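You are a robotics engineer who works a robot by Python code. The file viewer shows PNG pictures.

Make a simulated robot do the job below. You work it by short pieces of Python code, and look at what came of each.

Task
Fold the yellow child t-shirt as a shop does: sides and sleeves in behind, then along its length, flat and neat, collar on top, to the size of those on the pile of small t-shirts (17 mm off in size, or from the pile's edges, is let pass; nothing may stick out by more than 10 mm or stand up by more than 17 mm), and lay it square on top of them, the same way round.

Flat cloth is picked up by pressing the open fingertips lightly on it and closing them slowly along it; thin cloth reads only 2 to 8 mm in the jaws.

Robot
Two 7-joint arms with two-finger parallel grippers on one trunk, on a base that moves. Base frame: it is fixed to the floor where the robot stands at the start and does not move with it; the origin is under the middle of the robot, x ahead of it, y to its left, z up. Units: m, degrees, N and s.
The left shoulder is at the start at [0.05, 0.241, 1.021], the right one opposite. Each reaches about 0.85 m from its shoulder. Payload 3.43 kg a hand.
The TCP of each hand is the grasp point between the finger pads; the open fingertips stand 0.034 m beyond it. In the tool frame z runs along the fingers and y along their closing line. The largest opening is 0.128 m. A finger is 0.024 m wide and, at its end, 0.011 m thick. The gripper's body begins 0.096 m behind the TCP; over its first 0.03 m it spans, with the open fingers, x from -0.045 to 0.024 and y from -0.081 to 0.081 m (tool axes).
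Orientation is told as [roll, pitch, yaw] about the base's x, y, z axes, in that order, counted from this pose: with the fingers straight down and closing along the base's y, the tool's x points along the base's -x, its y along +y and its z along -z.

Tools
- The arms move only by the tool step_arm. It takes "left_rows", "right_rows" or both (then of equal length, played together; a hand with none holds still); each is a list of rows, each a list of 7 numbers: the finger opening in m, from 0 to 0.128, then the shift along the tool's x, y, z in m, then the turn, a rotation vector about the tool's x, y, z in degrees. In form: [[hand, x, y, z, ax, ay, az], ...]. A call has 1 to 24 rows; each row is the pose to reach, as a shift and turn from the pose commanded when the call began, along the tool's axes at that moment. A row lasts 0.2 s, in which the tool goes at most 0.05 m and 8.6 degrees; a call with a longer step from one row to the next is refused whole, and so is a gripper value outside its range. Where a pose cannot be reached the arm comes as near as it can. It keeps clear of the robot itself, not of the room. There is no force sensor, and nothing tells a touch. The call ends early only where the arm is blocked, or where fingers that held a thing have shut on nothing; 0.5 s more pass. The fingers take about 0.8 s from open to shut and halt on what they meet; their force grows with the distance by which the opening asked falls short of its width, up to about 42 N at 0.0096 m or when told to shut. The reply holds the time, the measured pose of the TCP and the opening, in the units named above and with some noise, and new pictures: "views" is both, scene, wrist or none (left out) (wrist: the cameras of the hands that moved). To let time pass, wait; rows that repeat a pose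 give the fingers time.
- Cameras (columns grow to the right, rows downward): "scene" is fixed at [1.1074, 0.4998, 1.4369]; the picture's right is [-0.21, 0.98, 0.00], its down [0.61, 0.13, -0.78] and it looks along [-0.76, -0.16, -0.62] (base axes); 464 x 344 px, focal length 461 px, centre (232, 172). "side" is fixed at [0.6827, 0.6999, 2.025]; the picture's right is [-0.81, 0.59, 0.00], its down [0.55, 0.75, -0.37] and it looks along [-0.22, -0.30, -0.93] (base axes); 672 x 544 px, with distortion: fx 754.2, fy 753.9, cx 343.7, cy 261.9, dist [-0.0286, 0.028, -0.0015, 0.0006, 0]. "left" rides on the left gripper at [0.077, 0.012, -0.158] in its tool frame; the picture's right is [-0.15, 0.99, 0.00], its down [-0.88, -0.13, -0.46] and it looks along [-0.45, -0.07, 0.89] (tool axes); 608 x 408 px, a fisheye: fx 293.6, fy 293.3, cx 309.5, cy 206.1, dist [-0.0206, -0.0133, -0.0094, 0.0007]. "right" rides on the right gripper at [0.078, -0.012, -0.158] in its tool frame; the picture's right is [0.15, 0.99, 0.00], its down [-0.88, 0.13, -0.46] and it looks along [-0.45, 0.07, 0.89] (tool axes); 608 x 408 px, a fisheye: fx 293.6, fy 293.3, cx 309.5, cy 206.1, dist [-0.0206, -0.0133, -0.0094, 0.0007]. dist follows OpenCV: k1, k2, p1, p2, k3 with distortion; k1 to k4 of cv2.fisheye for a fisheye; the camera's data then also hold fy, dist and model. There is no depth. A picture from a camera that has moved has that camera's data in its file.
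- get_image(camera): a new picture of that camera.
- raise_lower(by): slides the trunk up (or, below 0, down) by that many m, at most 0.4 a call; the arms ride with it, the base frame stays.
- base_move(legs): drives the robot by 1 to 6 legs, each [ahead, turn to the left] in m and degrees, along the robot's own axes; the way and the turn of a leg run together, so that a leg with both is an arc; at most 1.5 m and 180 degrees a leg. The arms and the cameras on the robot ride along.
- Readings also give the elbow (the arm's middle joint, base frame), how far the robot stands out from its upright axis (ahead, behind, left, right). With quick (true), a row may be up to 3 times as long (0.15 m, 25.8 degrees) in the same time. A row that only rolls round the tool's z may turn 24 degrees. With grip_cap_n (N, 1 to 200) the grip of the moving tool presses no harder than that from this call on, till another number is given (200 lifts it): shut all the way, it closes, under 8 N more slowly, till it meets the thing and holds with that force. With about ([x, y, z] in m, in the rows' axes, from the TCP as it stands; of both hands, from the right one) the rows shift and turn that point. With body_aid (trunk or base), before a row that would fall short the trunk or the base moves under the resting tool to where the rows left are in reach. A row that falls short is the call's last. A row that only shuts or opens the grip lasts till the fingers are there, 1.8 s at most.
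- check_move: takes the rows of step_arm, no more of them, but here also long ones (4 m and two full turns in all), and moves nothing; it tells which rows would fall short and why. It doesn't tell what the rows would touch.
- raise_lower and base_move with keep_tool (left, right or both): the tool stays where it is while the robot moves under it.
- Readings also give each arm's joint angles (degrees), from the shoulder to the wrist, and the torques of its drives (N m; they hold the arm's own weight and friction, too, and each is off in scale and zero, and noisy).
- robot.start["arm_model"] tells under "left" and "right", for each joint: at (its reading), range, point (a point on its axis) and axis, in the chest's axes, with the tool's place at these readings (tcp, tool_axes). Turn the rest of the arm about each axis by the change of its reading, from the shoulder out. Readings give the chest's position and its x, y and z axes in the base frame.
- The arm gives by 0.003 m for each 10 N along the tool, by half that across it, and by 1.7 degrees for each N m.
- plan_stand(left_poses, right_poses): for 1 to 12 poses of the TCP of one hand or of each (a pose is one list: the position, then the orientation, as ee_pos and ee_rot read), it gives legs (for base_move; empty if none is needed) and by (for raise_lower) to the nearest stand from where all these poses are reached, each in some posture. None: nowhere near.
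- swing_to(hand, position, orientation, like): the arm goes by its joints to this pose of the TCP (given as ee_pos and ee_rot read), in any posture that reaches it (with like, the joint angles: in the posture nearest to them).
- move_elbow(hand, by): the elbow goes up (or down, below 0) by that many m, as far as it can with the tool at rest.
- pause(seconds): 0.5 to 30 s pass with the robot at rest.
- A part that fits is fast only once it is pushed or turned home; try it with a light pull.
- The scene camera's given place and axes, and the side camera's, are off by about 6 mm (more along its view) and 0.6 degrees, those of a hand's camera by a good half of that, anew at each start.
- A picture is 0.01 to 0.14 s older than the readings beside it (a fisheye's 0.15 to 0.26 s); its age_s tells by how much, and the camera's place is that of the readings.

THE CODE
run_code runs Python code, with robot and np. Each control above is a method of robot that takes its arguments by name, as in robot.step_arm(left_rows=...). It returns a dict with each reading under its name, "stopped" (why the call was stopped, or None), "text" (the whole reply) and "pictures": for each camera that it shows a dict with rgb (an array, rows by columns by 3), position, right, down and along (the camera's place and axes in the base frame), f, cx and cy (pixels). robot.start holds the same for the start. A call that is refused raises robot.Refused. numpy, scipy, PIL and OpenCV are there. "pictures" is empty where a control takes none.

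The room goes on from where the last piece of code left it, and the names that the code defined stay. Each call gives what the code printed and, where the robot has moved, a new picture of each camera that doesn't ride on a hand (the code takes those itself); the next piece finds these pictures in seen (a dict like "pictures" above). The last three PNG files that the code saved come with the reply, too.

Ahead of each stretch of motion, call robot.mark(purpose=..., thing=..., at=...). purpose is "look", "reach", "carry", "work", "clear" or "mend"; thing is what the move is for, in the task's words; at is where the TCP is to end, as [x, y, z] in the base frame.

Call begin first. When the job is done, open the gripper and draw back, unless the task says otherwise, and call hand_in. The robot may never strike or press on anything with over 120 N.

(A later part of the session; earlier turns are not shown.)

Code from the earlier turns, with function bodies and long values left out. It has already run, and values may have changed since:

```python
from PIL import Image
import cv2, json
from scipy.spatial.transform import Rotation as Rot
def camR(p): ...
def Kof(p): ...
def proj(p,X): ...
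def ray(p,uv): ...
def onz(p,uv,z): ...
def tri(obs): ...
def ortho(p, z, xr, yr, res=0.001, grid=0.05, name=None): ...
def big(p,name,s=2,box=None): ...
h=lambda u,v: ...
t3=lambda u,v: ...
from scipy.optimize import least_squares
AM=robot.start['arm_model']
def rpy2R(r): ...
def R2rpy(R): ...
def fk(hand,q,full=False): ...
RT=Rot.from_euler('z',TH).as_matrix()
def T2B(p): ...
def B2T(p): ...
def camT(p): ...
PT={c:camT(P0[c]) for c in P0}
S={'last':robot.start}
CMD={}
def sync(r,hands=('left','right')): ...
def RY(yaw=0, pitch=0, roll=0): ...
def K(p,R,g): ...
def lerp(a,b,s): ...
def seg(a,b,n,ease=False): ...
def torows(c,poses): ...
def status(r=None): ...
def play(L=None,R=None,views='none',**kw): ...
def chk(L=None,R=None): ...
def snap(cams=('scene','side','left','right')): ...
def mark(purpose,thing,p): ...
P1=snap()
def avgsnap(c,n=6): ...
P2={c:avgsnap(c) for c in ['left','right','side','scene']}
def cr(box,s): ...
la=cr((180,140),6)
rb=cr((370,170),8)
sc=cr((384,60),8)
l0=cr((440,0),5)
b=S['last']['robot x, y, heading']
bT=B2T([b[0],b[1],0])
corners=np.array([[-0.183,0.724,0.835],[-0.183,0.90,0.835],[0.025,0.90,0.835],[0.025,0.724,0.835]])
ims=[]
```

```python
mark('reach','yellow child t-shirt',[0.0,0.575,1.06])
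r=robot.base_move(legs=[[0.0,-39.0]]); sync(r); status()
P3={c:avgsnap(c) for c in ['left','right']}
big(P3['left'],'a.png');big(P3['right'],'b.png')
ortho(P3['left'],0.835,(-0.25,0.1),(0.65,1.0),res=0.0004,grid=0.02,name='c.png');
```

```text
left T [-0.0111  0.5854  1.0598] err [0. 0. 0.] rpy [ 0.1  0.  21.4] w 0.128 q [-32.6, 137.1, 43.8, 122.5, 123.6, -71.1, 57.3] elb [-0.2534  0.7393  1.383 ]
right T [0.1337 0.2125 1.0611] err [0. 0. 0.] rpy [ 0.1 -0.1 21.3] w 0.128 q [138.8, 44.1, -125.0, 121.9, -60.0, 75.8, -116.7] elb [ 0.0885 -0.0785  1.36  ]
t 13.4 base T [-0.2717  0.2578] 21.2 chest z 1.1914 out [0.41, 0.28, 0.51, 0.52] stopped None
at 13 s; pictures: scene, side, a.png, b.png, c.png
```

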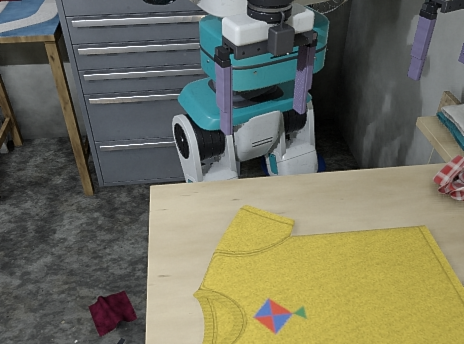

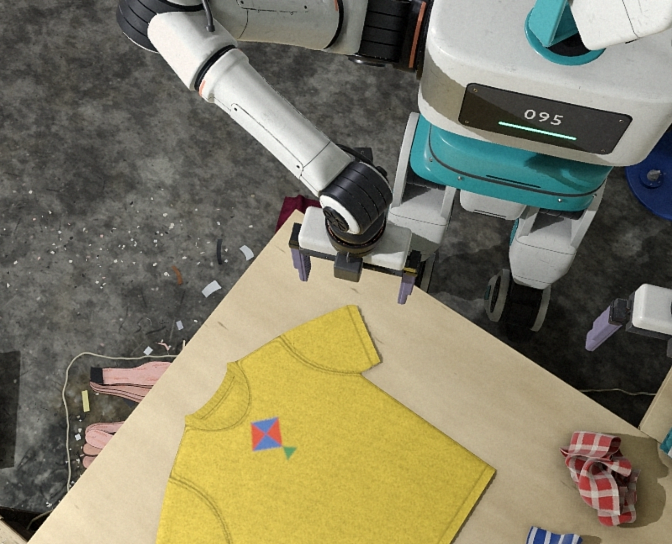

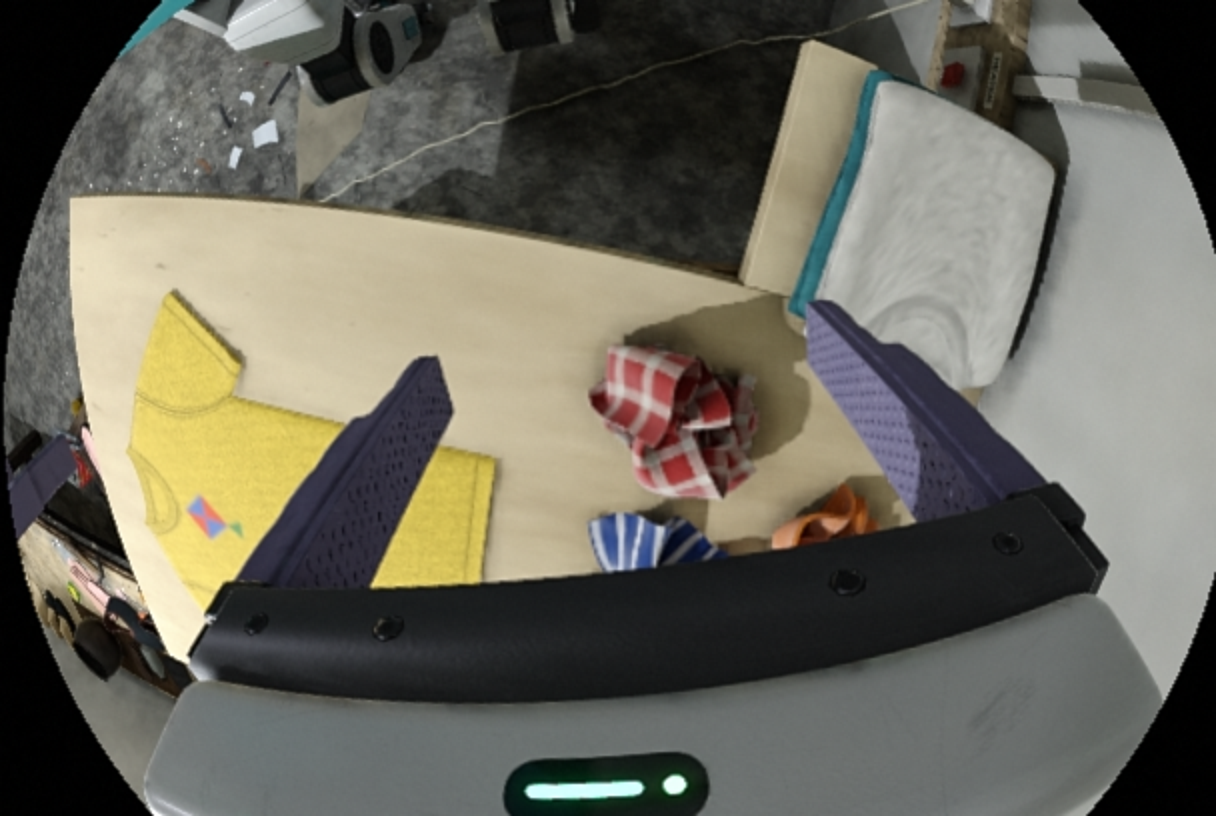

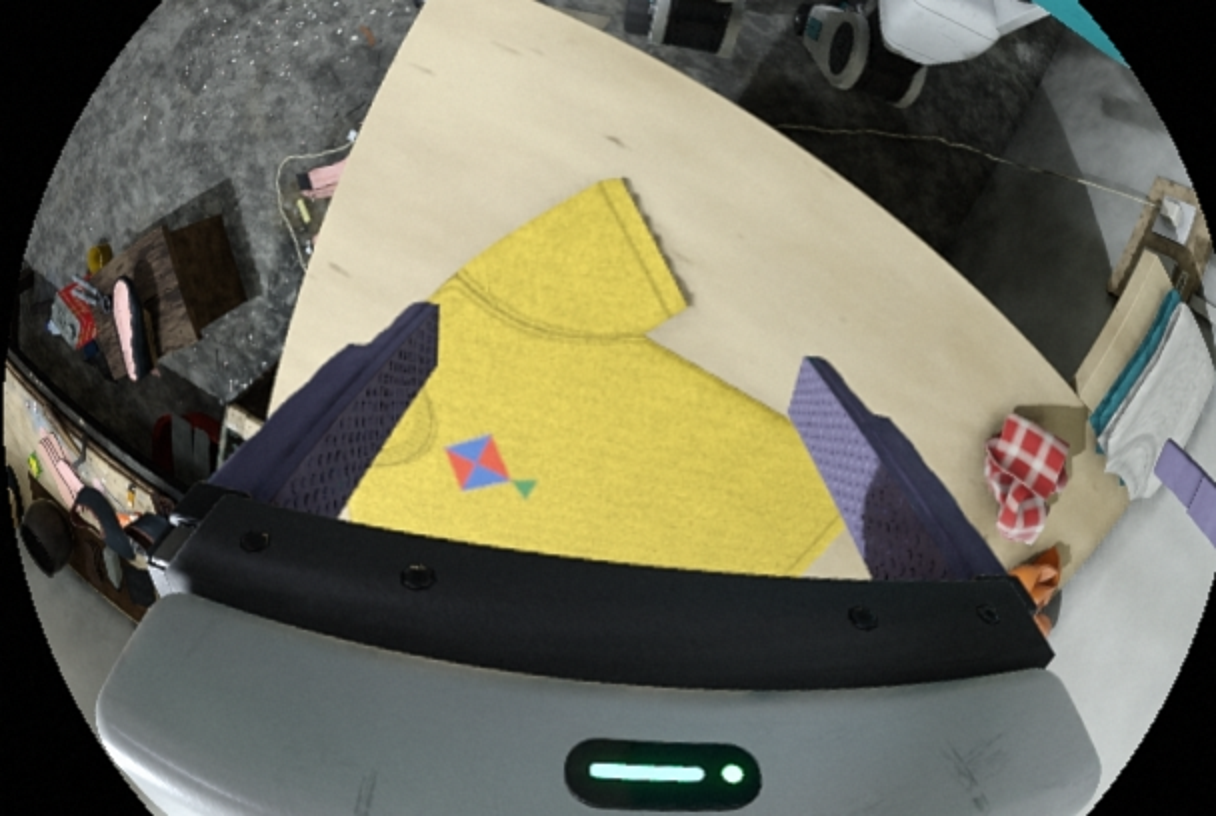

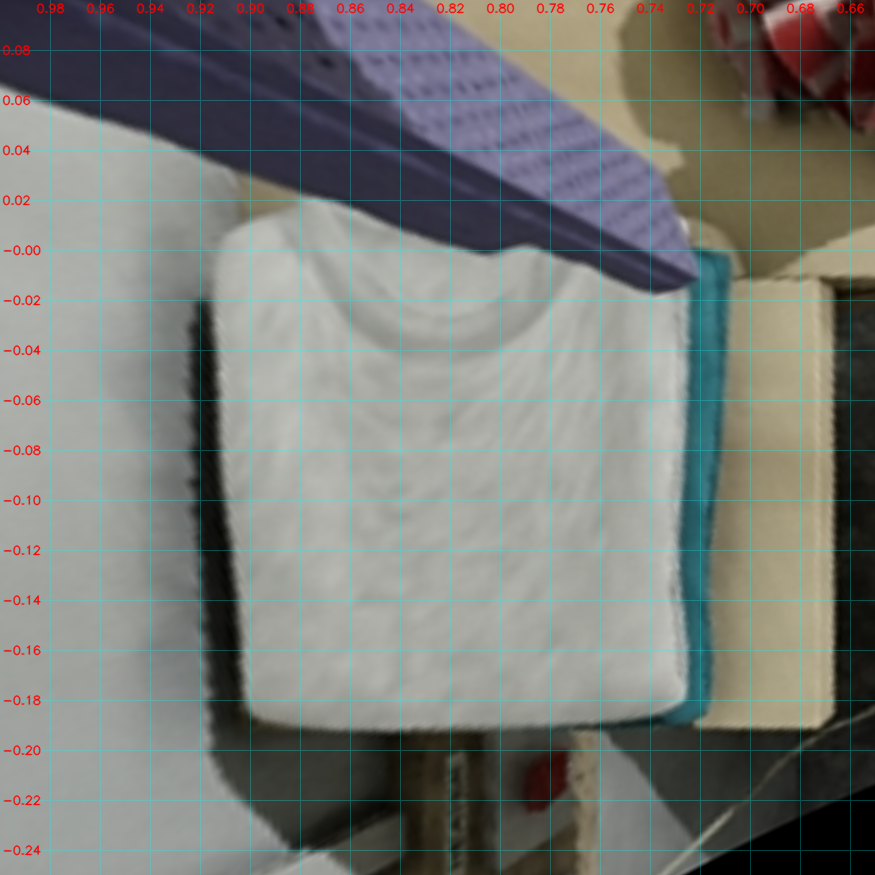

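```python
PS=[('side',P2['side']),('scene',P2['scene']),('left',PT['left']),('right',PT['right']),('left',P1['left']),('left',P2['left']),('right',P2['right']),('left',P3['left']),('right',P3['right'])]
feats={'kite':(0.350,0.199),'tail':(0.350,0.243),'armpit':(0.183,0.268),'cuffA':(0.088,0.193),'cuffB':(0.144,0.283),'hem':(0.187,0.530),'colN':(0.293,0.079),'colF':(0.402,0.077),'corner':(0.0,0.001),'inner':(0.0,0.686)}
def patch(p,c,hw,z=0.803,res=0.0005):
    im=ortho(p,z,(c[0]-hw,c[0]+hw),(c[1]-hw,c[1]+hw),res=res,grid=0)
    return im
tiles=[]
for n,c in feats.items():
    row=[]
    for nm,p in PS:
        t=cv2.resize(patch(p,c,0.03),(120,120)); cv2.drawMarker(t,(60,60),(255,0,0),cv2.MARKER_CROSS,8,1); row.append(t)
    tiles.append(np.hstack(row))
Image.fromarray(np.vstack(tiles)).save('a.png')
```

```text
at 13 s; pictures: a.png
```

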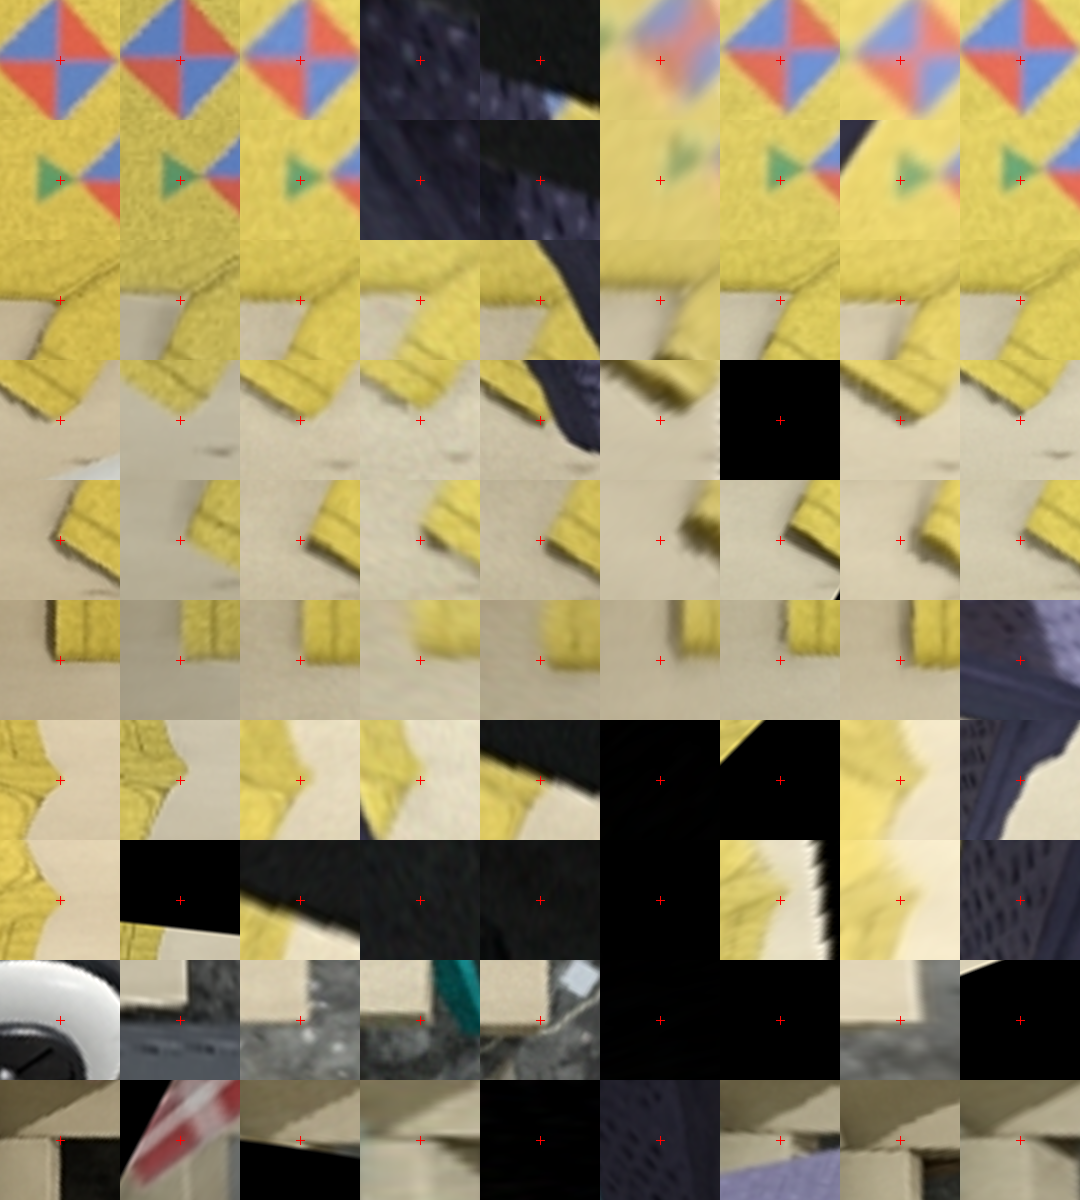

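```python
picks={'kite':{0:(57,60),1:(180,57),2:(303,57),5:(677,44),6:(787,49),7:(914,52),8:(1021,49)},
'tail':{0:(78,179),1:(202,177),2:(325,176),6:(809,169),7:(937,173),8:(1043,169)},
'armpit':{0:(58,300),1:(187,293),2:(311,293),3:(428,289),4:(548,302),6:(793,290),7:(917,297),8:(1026,292)},
'hem':{0:(56,660),1:(182,657),2:(303,659),3:(415,656),4:(541,667),5:(684,654),6:(788,653),7:(914,665)},
'colN':{0:(60,778),1:(189,768),2:(313,777),3:(421,770),7:(928,772)},
'corner':{0:(60,1020),1:(188,1005),2:(309,1020),3:(434,1013),4:(550,1022),7:(922,1021)}}
names=list(feats); OBS=[]
for n,d in picks.items():
    i=names.index(n); c=feats[n]
    for j,(x,y) in d.items():
        X=[c[0]+0.03-(y-120*i)*0.0005,c[1]+0.03-(x-120*j)*0.0005,0.803]
        OBS.append((n,j,proj(PS[j][1],X)[0]))
# shelf corner
OBS+= [('shelf',5,np.array(la(541,82))),('shelf',6,np.array(rb(957,120))),('shelf',1,np.array(sc(280,457))),('shelf',7,np.array(h(813,41)))]
feats['shelf']=(-0.194,0.683)
fn=list(picks)+['shelf']; cams=['side','scene','left','right']
def corr(p,d):
    R=camR(p); q=dict(p); q['position']=p['position']+d[:3]@R
    R2=Rot.from_rotvec(d[3:]).as_matrix()@R; q['right'],q['down'],q['along']=R2; return q
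def resid(x):
    out=[]; zt=x[24]; th=x[25]
    for n,j,uv in OBS:
        k=fn.index(n); X=[x[26+2*k],x[27+2*k],zt+(0 if n in('corner','shelf') else th)]
        ci=cams.index(PS[j][0]); out+=list((proj(corr(PS[j][1],x[6*ci:6*ci+6]),X)[0]-uv)/0.6)
    for ci in range(4):
        s=1 if ci<2 else 0.55
        out+=list(x[6*ci:6*ci+3]/(0.004*s))+list(x[6*ci+3:6*ci+6]/np.radians(0.4*s))
    out.append((th-0.002)/0.0015)
    return np.array(out)
x0=np.r_[np.zeros(24),0.80,0.002,np.array([feats[n] for n in fn]).ravel()]
sol=least_squares(resid,x0,x_scale=0.003); x=sol.x
cov=np.linalg.inv(sol.jac.T@sol.jac); sd=np.sqrt(np.diag(cov))
print('rms',np.sqrt(np.mean((resid(x)[:2*len(OBS)]*0.6)**2)),'table z',x[24],sd[24],'th',x[25])
for ci,c in enumerate(cams): print(c,x[6*ci:6*ci+3]*1000,np.degrees(x[6*ci+3:6*ci+6]))
for k,n in enumerate(fn): print(n,x[26+2*k:28+2*k],sd[26+2*k:28+2*k])
CORR={c:x[6*ci:6*ci+6].copy() for ci,c in enumerate(cams)}
def shot(c,n=4): return corr(avgsnap(c,n),CORR[c])
ortho(corr(P2['side'],CORR['side']),x[24]+0.002,(0.05,0.6),(0.03,0.58),res=0.0005,grid=0.02,name='a.png');
```

```text
rms 0.542539992508483 table z 0.8007459395751209 0.002005792896457831 th 0.00427883533912584
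side [-1.1894  0.1777  0.3332] [-0.0014  0.3498  0.1852]
scene [-0.1215  0.9705 -2.1875] [-0.0328  0.1512 -0.0889]
left [-1.08    4.5879  2.7915] [ 0.1012 -0.1358 -0.0844]
right [-2.0138  0.1133 -0.3935] [ 0.0652  0.0325 -0.1835]
kite [0.3552 0.1959] [0.0016 0.0013]
tail [0.3553 0.2286] [0.0016 0.0013]
armpit [0.1886 0.2618] [0.0012 0.001 ]
hem [0.1907 0.5249] [0.0013 0.0012]
colN [0.2995 0.0726] [0.0015 0.0013]
corner [ 0.0051 -0.0073] [0.0012 0.001 ]
shelf [-0.1926  0.6832] [0.001  0.0012]
at 13 s; pictures: a.png
```

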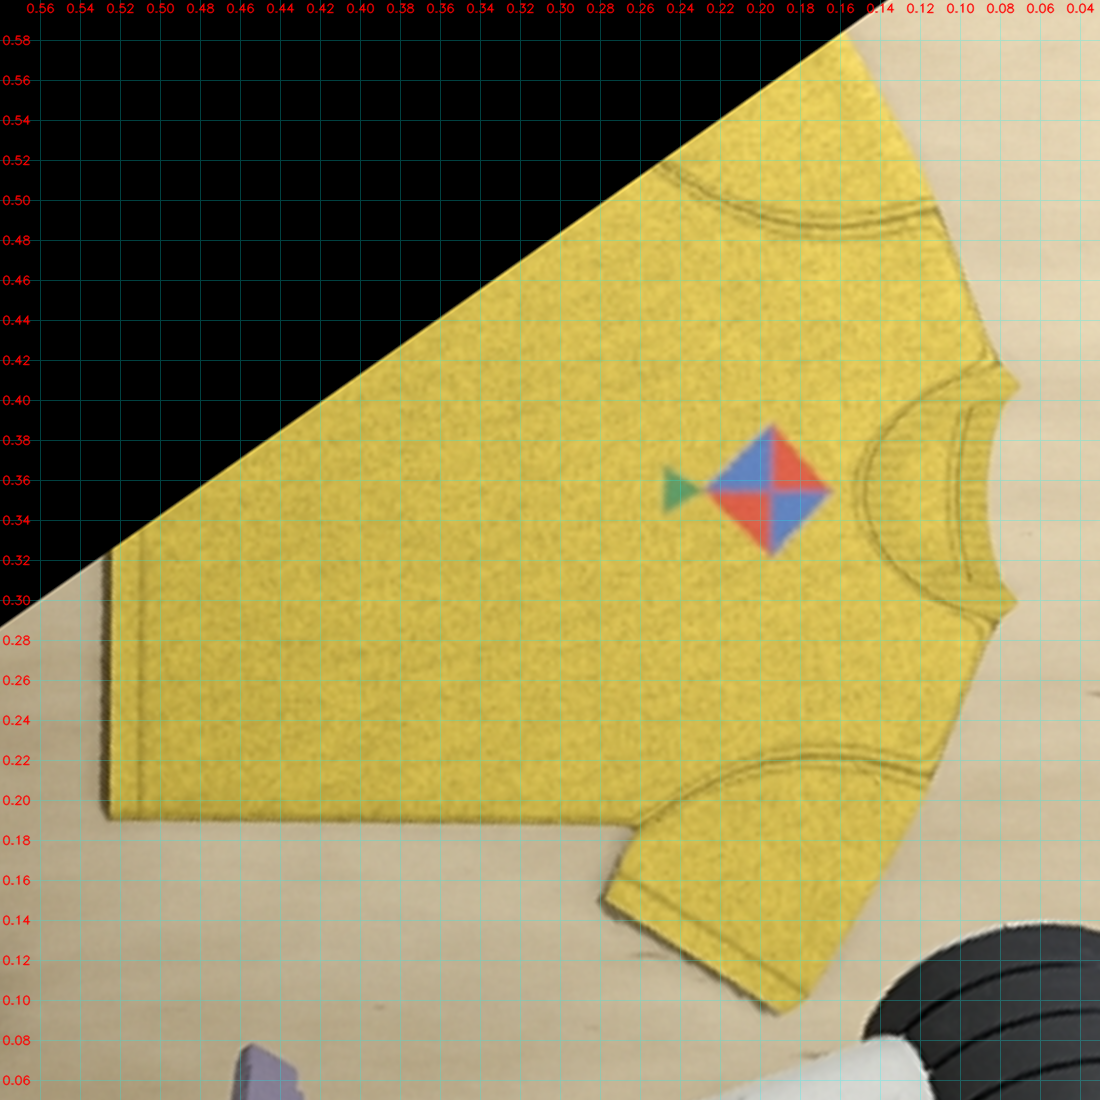

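```python
sA=avgsnap('side',16); cA=avgsnap('scene',16); rA=avgsnap('right',12); lA=avgsnap('left',12)
def enh(p,box,s,lo=None):
    im=p['rgb'][box[1]:box[3],box[0]:box[2]].astype(np.float32)
    a,b=np.percentile(im[...,:2],[0.5,99.7]); im=np.clip((im-a)/(b-a),0,1)*255
    return cv2.resize(im.astype(np.uint8),None,fx=s,fy=s,interpolation=cv2.INTER_CUBIC)
Image.fromarray(np.hstack([enh(sA,(175,350,265,440),7),enh(cA,(180,254,270,344),7)])).save('a.png')
Image.fromarray(np.hstack([enh(rA,(280,80,370,180),7),enh(P2['right'],(150,0,240,100),7)])).save('b.png')
Image.fromarray(np.hstack([enh(lA,(200,205,290,305),7),enh(P2['left'],(20,180,110,280),7)])).save('c.png')
```

```text
at 13 s; pictures: a.png, b.png, c.png
```

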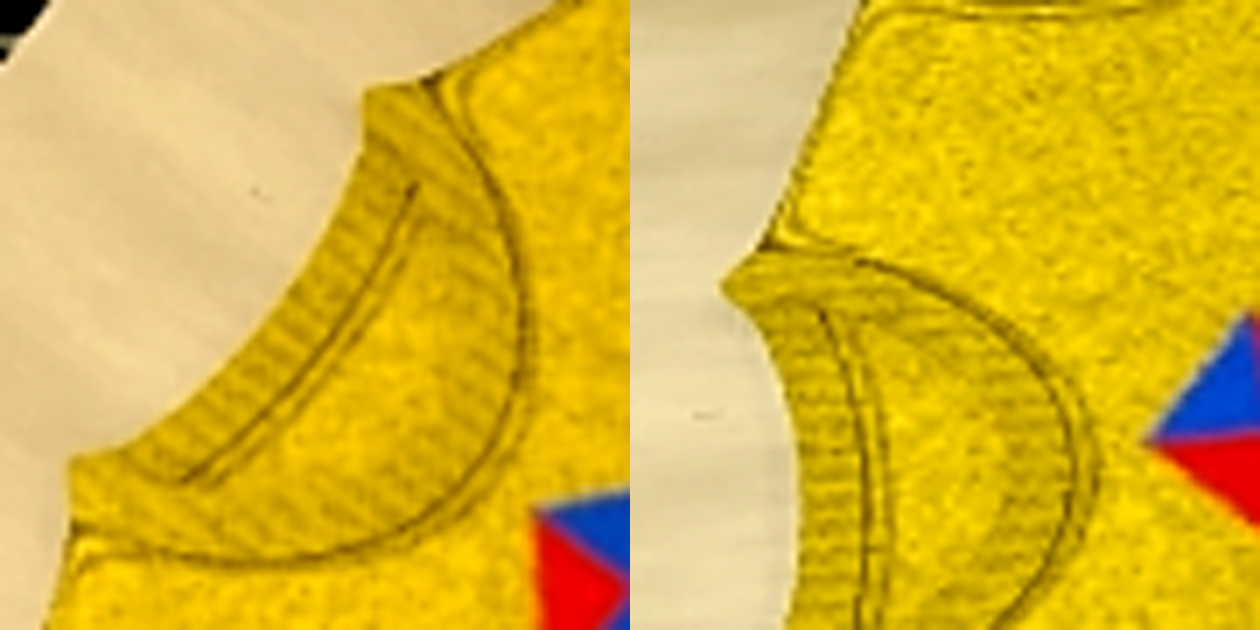

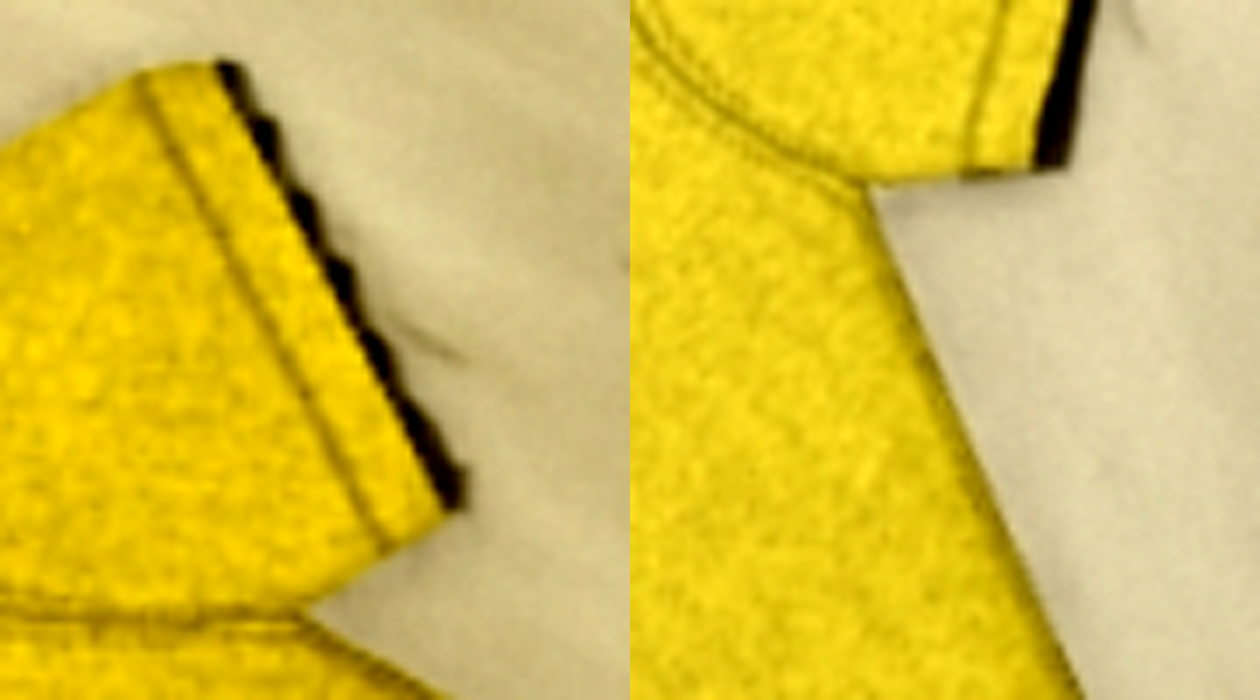

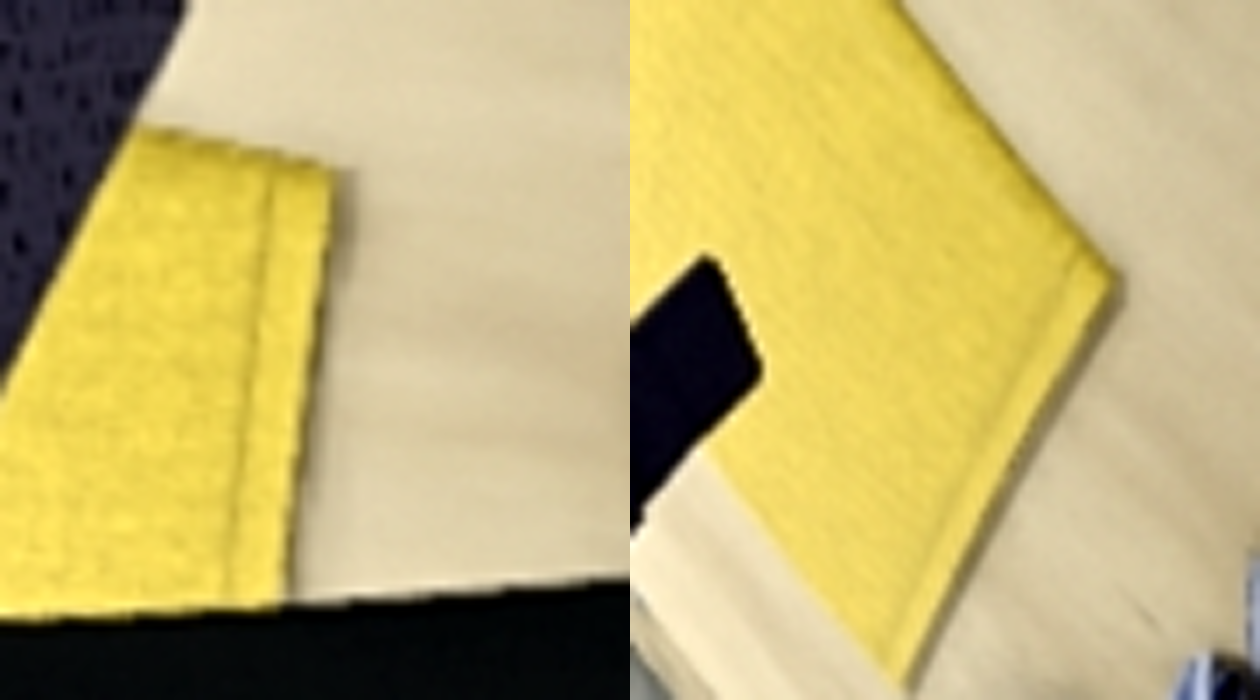

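```python
mark('reach','yellow child t-shirt',[0.09,0.467,1.06])
r=robot.base_move(legs=[[0.0,-21.2]]); sync(r); status()
P4={c:shot(c) for c in ['left','right']}
RNG=np.array(AM['left']['range'])
def chestT(r=None):
    r=r or S['last']; return B2T(r['chest position']), RT.T@np.array(r['chest axes']).T
def ik(hand,p,R,q0,ch=None,wq=0.002,elbz=None):
    c,A=ch or chestT(); pc=A.T@(np.array(p)-c); Rc=A.T@R
    def f(q):
        pp,RR,pts=fk(hand,q,True)
        o=[(pp-pc)*100,Rot.from_matrix(RR@Rc.T).as_rotvec()*30,wq*(q-q0)]
        if elbz is not None: o.append([(pts[3][2]+c[2]-elbz)*5])
        return np.concatenate(o)
    s=least_squares(f,np.clip(q0,RNG[:,0]+1,RNG[:,1]-1),bounds=(RNG[:,0],RNG[:,1]))
    pp,RR,pts=fk(hand,s.x,True)
    return s.x,np.linalg.norm(pp-pc),pts@A.T+c
def ikall(hand,p,R,elbz=None,ch=None,n=30):
    rs=np.random.RandomState(0); out=[]
    for i in range(n):
        q0=rs.uniform(RNG[:,0],RNG[:,1]); q,e,pts=ik(hand,p,R,q0,ch,wq=1e-5,elbz=elbz)
        if e<0.002 and (elbz is None or abs(pts[3][2]-elbz)<0.01) and not any(np.abs(q-o[0]).max()<8 for o in out): out.append((q,pts[3]))
    for q,e in out: print(hand,np.round(q),'elbow',np.round(e,2))
    return out
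for yaw in (-90,90):
    print('yaw',yaw)
    ikall('left',[0.264,0.51,0.90],RY(yaw),elbz=1.17); ikall('right',[0.26,0.12,0.90],RY(-yaw),elbz=1.17)
big(P4['left'],'a.png');big(P4['right'],'b.png')
```

```text
left T [0.0892 0.4687 1.0599] err [0. 0. 0.] rpy [ 0.1 -0.1  0.1] w 0.128 q [-32.6, 137.1, 43.8, 122.6, 123.6, -71.0, 57.3] elb [-0.0806  0.7008  1.383 ]
right T [0.0891 0.0691 1.0609] err [0. 0. 0.] rpy [ 0.1 -0.1  0.1] w 0.128 q [138.7, 44.1, -124.9, 121.9, -60.0, 75.8, -116.6] elb [-0.0578 -0.1863  1.36  ]
t 15.1 base T [-0.2727  0.2624] -0.1 chest z 1.1914 out [0.41, 0.28, 0.51, 0.52] stopped None
yaw -90
left [ 85.  41. -93.  82. -93.  84. 131.] elbow [0.03 0.69 1.17]
left [ 85.  41. -93.  82.  87. -84. -49.] elbow [0.02 0.69 1.17]
right [ 86.  27. -94.  80. -92.  84. 143.] elbow [ 0.06 -0.11  1.17]
right [ 86.  27. -94.  79.  88. -84. -37.] elbow [ 0.06 -0.11  1.17]
yaw 90
left [ 85.  41. -93.  82. -93.  84. -49.] elbow [0.03 0.69 1.17]
left [ 85.  41. -93.  82.  87. -84. 131.] elbow [0.02 0.69 1.17]
right [ 86.  27. -94.  79. -92.  84. -37.] elbow [ 0.06 -0.11  1.17]
right [ 86.  27. -94.  79.  88. -84. 143.] elbow [ 0.06 -0.11  1.17]
at 15 s; pictures: scene, side, a.png, b.png
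```

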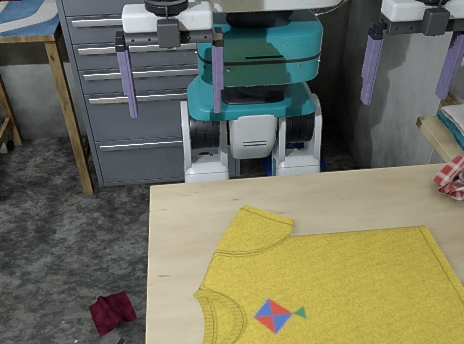

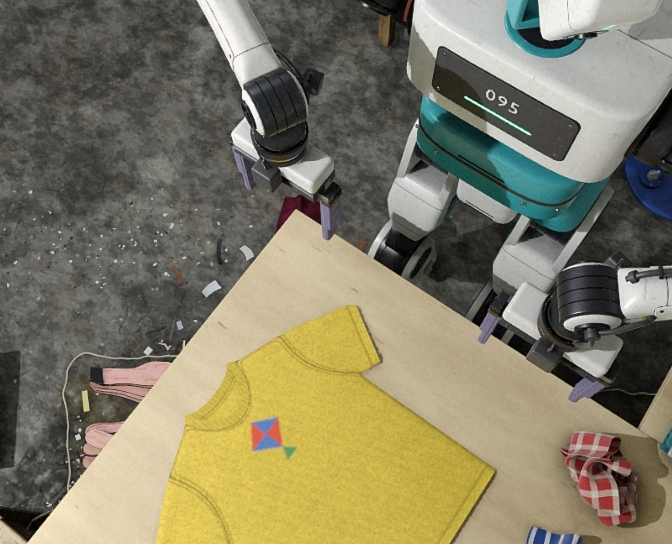

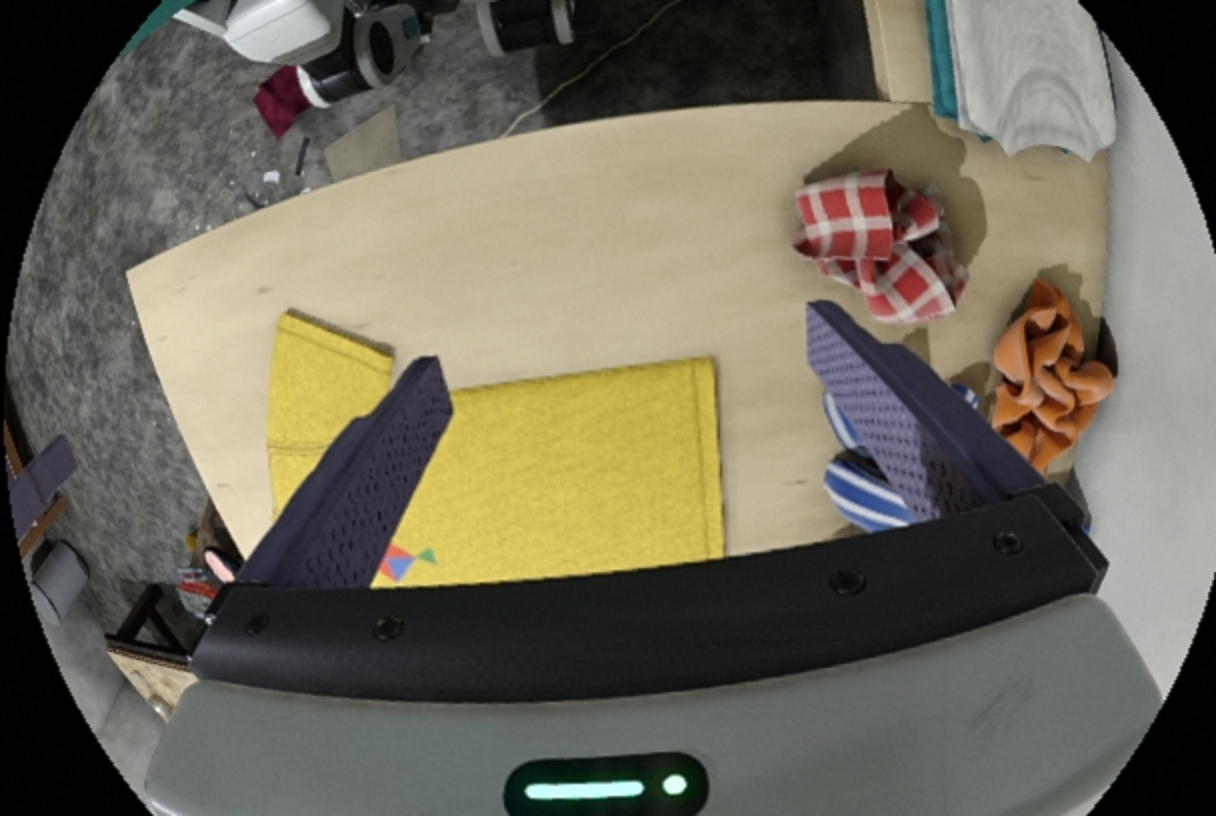

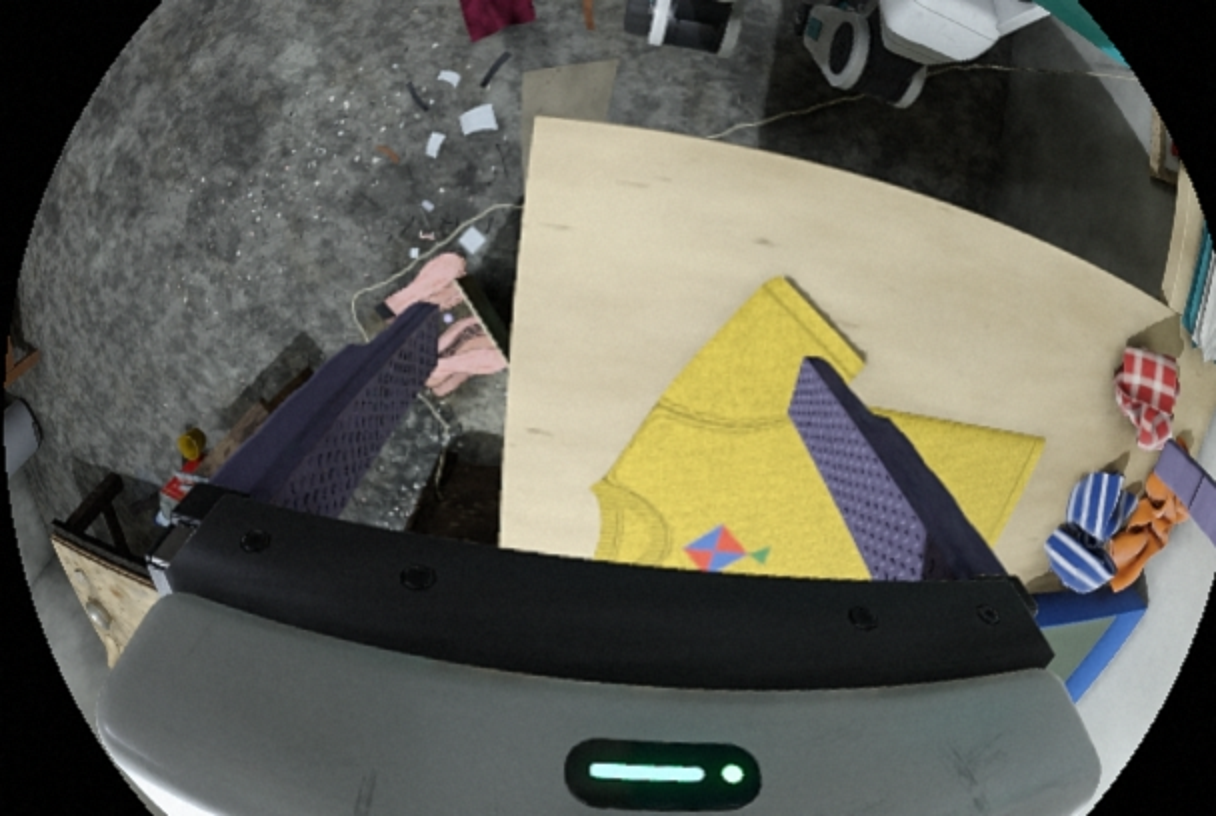

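```python
ZT=0.801
qa=np.array(S['last']['left_joint angles']); 
pL=[0.2645,0.505,0.93]
qb,e,pts=ik('left',pL,RY(-90),np.array([95,41,-95,82,87,-84,-49.]),elbz=1.22); print(np.round(qb),e)
c,A=chestT()
for s in np.linspace(0,1,11):
    p,R,pts=fk('left',qa+(qb-qa)*s,True); print(round(s,1),A@p+c,'z axis',np.round((A@R)[:,2],2),'elbow',np.round(A@pts[3]+c,2))
r=chk(L=seg(CMD['left'],K([0.2645,0.505,0.835],RY(-90),0.046),12))
r=chk(R=seg(CMD['right'],K([0.2605,0.118,0.835],RY(-90),0.046),12))
```

```text
[  98.   40. -106.   82.   97.  -79.  -49.] 1.5991611160588413e-06
0.0 [0.0892 0.4687 1.0597] z axis [ 0.  0. -1.] elbow [-0.08  0.7   1.38]
0.1 [0.12   0.5515 1.0816] z axis [ 0.1  -0.04 -0.99] elbow [-0.14  0.74  1.37]
0.2 [0.1281 0.622  1.0836] z axis [ 0.17 -0.11 -0.98] elbow [-0.18  0.77  1.34]
0.3 [0.128  0.6676 1.0621] z axis [ 0.21 -0.2  -0.96] elbow [-0.21  0.8   1.29]
0.4 [0.132  0.6813 1.0239] z axis [ 0.22 -0.31 -0.93] elbow [-0.22  0.81  1.23]
0.5 [0.1452 0.6637 0.9813] z axis [ 0.19 -0.41 -0.89] elbow [-0.2   0.81  1.18]
0.6 [0.1653 0.6227 0.9453] z axis [ 0.12 -0.48 -0.87] elbow [-0.16  0.8   1.15]
0.7 [0.1872 0.572  0.9212] z axis [ 0.04 -0.48 -0.88] elbow [-0.11  0.78  1.13]
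0.8 [0.2086 0.5274 0.9094] z axis [-0.03 -0.4  -0.91] elbow [-0.05  0.76  1.14]
0.9 [0.2324 0.5025 0.9104] z axis [-0.05 -0.24 -0.97] elbow [-0.01  0.72  1.17]
1.0 [0.2644 0.505  0.93  ] z axis [ 0. -0. -1.] elbow [0.03 0.68 1.22]
left hand would fall short: row 10, 11, 12 (row 10: joint 1, 2 at its end (1 is at the shoulder); short by 0.016 m and 5.0 degrees; another posture of the arm reaches the last pose; with body_aid the robot looks for a place from which the rows are in reach)
every row is in reach
at 15 s; pictures: scene, side
```

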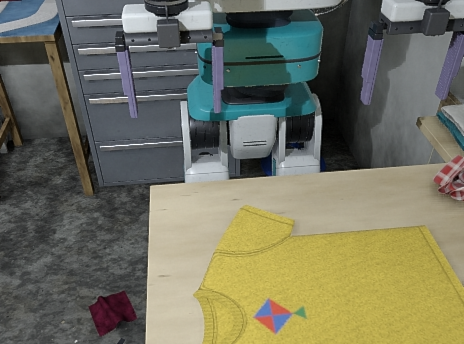

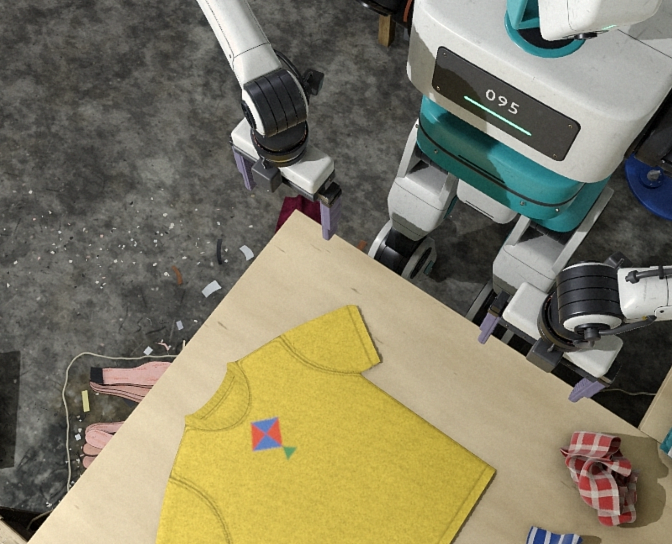

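```python
def swing(hand,p,R,like):
    r=robot.swing_to(hand=hand,position=[float(x) for x in T2B(p)],orientation=[float(x) for x in R2rpy(RT@R)],like=[float(x) for x in like])
    sync(r,[hand]); return r
pL=[0.25,0.51,0.975]
qb,e,pts=ik('left',pL,RY(-90),qb,elbz=1.23); print(np.round(qb))
mark('reach','yellow child t-shirt',[0.2645,0.508,0.865])
r=swing('left',pL,RY(-90),qb); print(r['stopped']); status()
GL=K([0.2645,0.508,0.865],RY(-90),0.046); GR=K([0.2605,0.119,0.865],RY(-90),0.046)
r=play(seg(CMD['left'],GL,14,True),seg(CMD['right'],GR,14,True)); status(); print(r['left_joint torques'],r['right_joint torques'])
P5={c:shot(c) for c in ['left','right']}
big(P5['left'],'a.png');big(P5['right'],'b.png')
```

```text
[ 100.   43. -102.   87.   98.  -86.  -47.]
None
left T [0.2496 0.51   0.975 ] err [0. 0. 0.] rpy [  0.1   0.2 -90.2] w 0.128 q [98.0, 43.6, -98.1, 87.0, 95.7, -87.8, -47.2] elb [0.0159 0.6988 1.221 ]
right T [0.0891 0.0687 1.0609] err [-0.  -0.3  0. ] rpy [ 0.1 -0.1 -0. ] w 0.128 q [139.1, 44.0, -125.0, 121.8, -59.7, 75.9, -116.8] elb [-0.0587 -0.186   1.36  ]
t 19.9 base T [-0.2727  0.2624] -0.2 chest z 1.1901 out [0.6, 0.28, 0.51, 0.52] stopped None
left T [0.2647 0.5077 0.8648] err [ 0.2 -0.3 -0.2] rpy [ -0.   -0.2 -89.8] w 0.0455 q [86.1, 39.8, -100.6, 79.9, 89.5, -76.5, -49.3] elb [0.0294 0.6826 1.17  ]
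right T [0.2603 0.1187 0.8645] err [-0.2 -0.3 -0.5] rpy [ -0.2   0.2 -89.9] w 0.0459 q [100.4, 20.4, -124.8, 77.6, -71.6, 62.5, -40.5] elb [ 0.0727 -0.0753  1.233 ]
t 23.2 base T [-0.2726  0.2623] -0.2 chest z 1.1909 out [0.6, 0.28, 0.49, 0.41] stopped None
[14.87, 0.76, 6.31, 0.13, -0.06, 0.26, -0.01] [16.15, 0.43, 4.89, -2.31, -0.02, -0.02, 0.05]
at 23 s; pictures: scene, side, a.png, b.png
```

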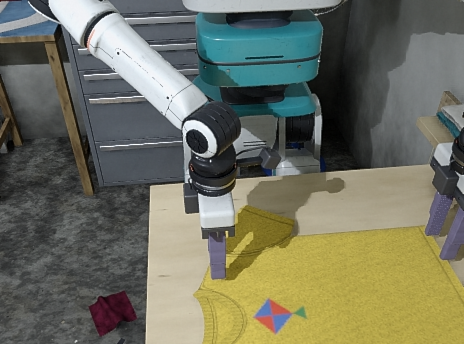

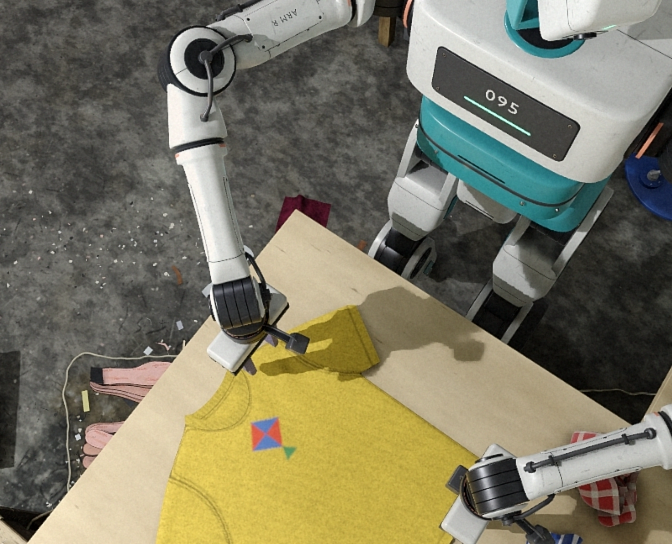

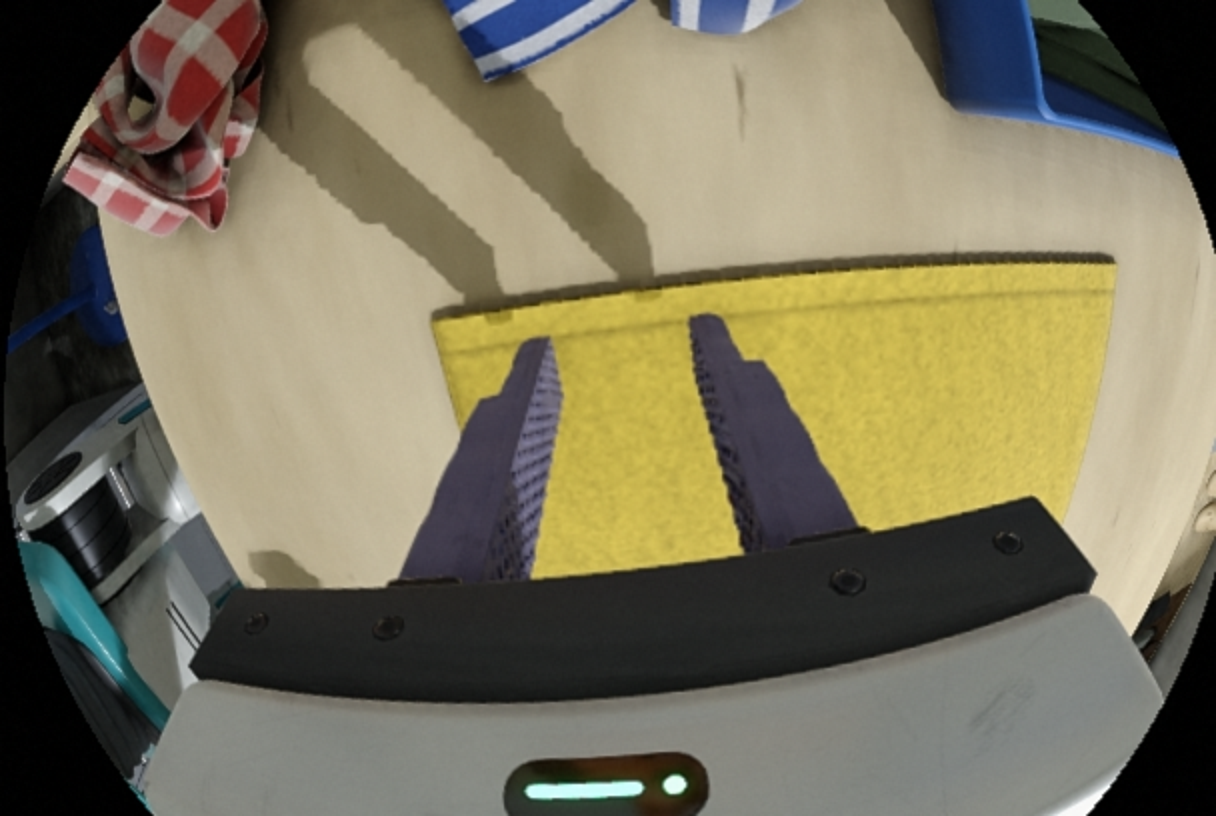

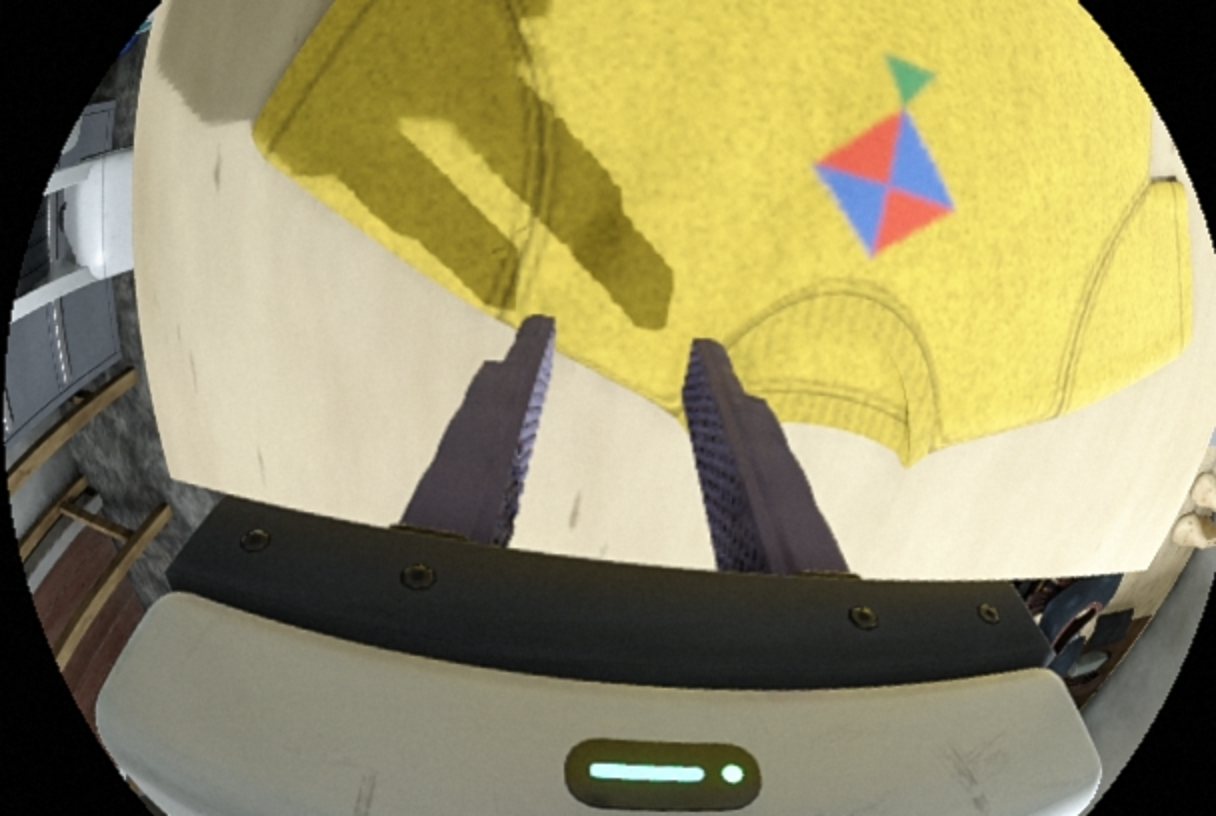

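```python
def uncorr(p,c):
    d=CORR[c]; R2=camR(p); R=Rot.from_rotvec(d[3:]).as_matrix().T@R2; q=dict(p); q['right'],q['down'],q['along']=R; q['position']=p['position']-d[:3]@R; return q
PS+= [('left',uncorr(P5['left'],'left')),('right',uncorr(P5['right'],'right')),('left',uncorr(P4['left'],'left')),('right',uncorr(P4['right'],'right'))]
OBS+=[('hem',9,np.array(h(432,322))),('kite',10,np.array(h(886,184))),('tail',10,np.array(h(904,108))),
      ('hem',11,np.array(h(713,358))),('corner',11,np.array(h(126,272))),('corner',12,np.array(h(535,116))),('hem',12,np.array(h(1046,438))),('kite',12,np.array(h(715,551))),('colN',12,np.array(h(591,489)))]
sol=least_squares(resid,x,x_scale=0.003); x=sol.x
cov=np.linalg.inv(sol.jac.T@sol.jac); sd=np.sqrt(np.diag(cov))
print('rms',np.sqrt(np.mean((resid(x)[:2*len(OBS)]*0.6)**2)),'table z',x[24],sd[24],'th',x[25])
for ci,c in enumerate(cams): print(c,x[6*ci:6*ci+3]*1000,np.degrees(x[6*ci+3:6*ci+6]))
for k,n in enumerate(fn): print(n,x[26+2*k:28+2*k],sd[26+2*k:28+2*k])
CORR={c:x[6*ci:6*ci+6].copy() for ci,c in enumerate(cams)}
P5={c:shot(c) for c in ['left','right']}
ims=[]
for hd in ['left','right']:
    k=CMD[hd]; im=cv2.resize(P5[hd]['rgb'][130:230,240:400],None,fx=6,fy=6,interpolation=cv2.INTER_CUBIC)
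    for sx in (-1,1):
        for yy in (-0.034,-0.023,0.023,0.034):
            uv=proj(P5[hd],k['p']+k['R']@[sx*0.012,yy,0.034])[0]; cv2.circle(im,(int((uv[0]-240+.5)*6),int((uv[1]-130+.5)*6)),3,(255,0,0),-1)
    ims.append(im)
Image.fromarray(np.vstack(ims)).save('c.png')
ortho(P5['left'],0.805,(0.15,0.56),(0.42,0.62),res=0.0004,grid=0.02,name='a.png')
ortho(P5['right'],0.805,(0.06,0.64),(0.0,0.3),res=0.0005,grid=0.02,name='b.png');
```

```text
rms 0.6992032491394389 table z 0.8022871853133458 0.0016960047650190393 th 0.005294971773361856
side [-0.7381  0.4741  3.5069] [-0.0175  0.2968  0.3389]
scene [ 2.8559 -1.0448  1.3735] [-0.024   0.232   0.0318]
left [-2.0853  1.1381  0.7371] [ 0.4348 -0.3147 -0.0003]
right [-2.5645  4.0134  0.3459] [-0.3375 -0.1978 -0.1347]
kite [0.3531 0.1985] [0.0006 0.0005]
tail [0.3539 0.2313] [0.0006 0.0005]
armpit [0.1876 0.2632] [0.0006 0.0005]
hem [0.1889 0.5248] [0.0005 0.0005]
colN [0.2983 0.0752] [0.0008 0.0007]
corner [ 0.005  -0.0047] [0.0005 0.0005]
shelf [-0.1938  0.6823] [0.0007 0.0007]
at 23 s; pictures: c.png, a.png, b.png
```

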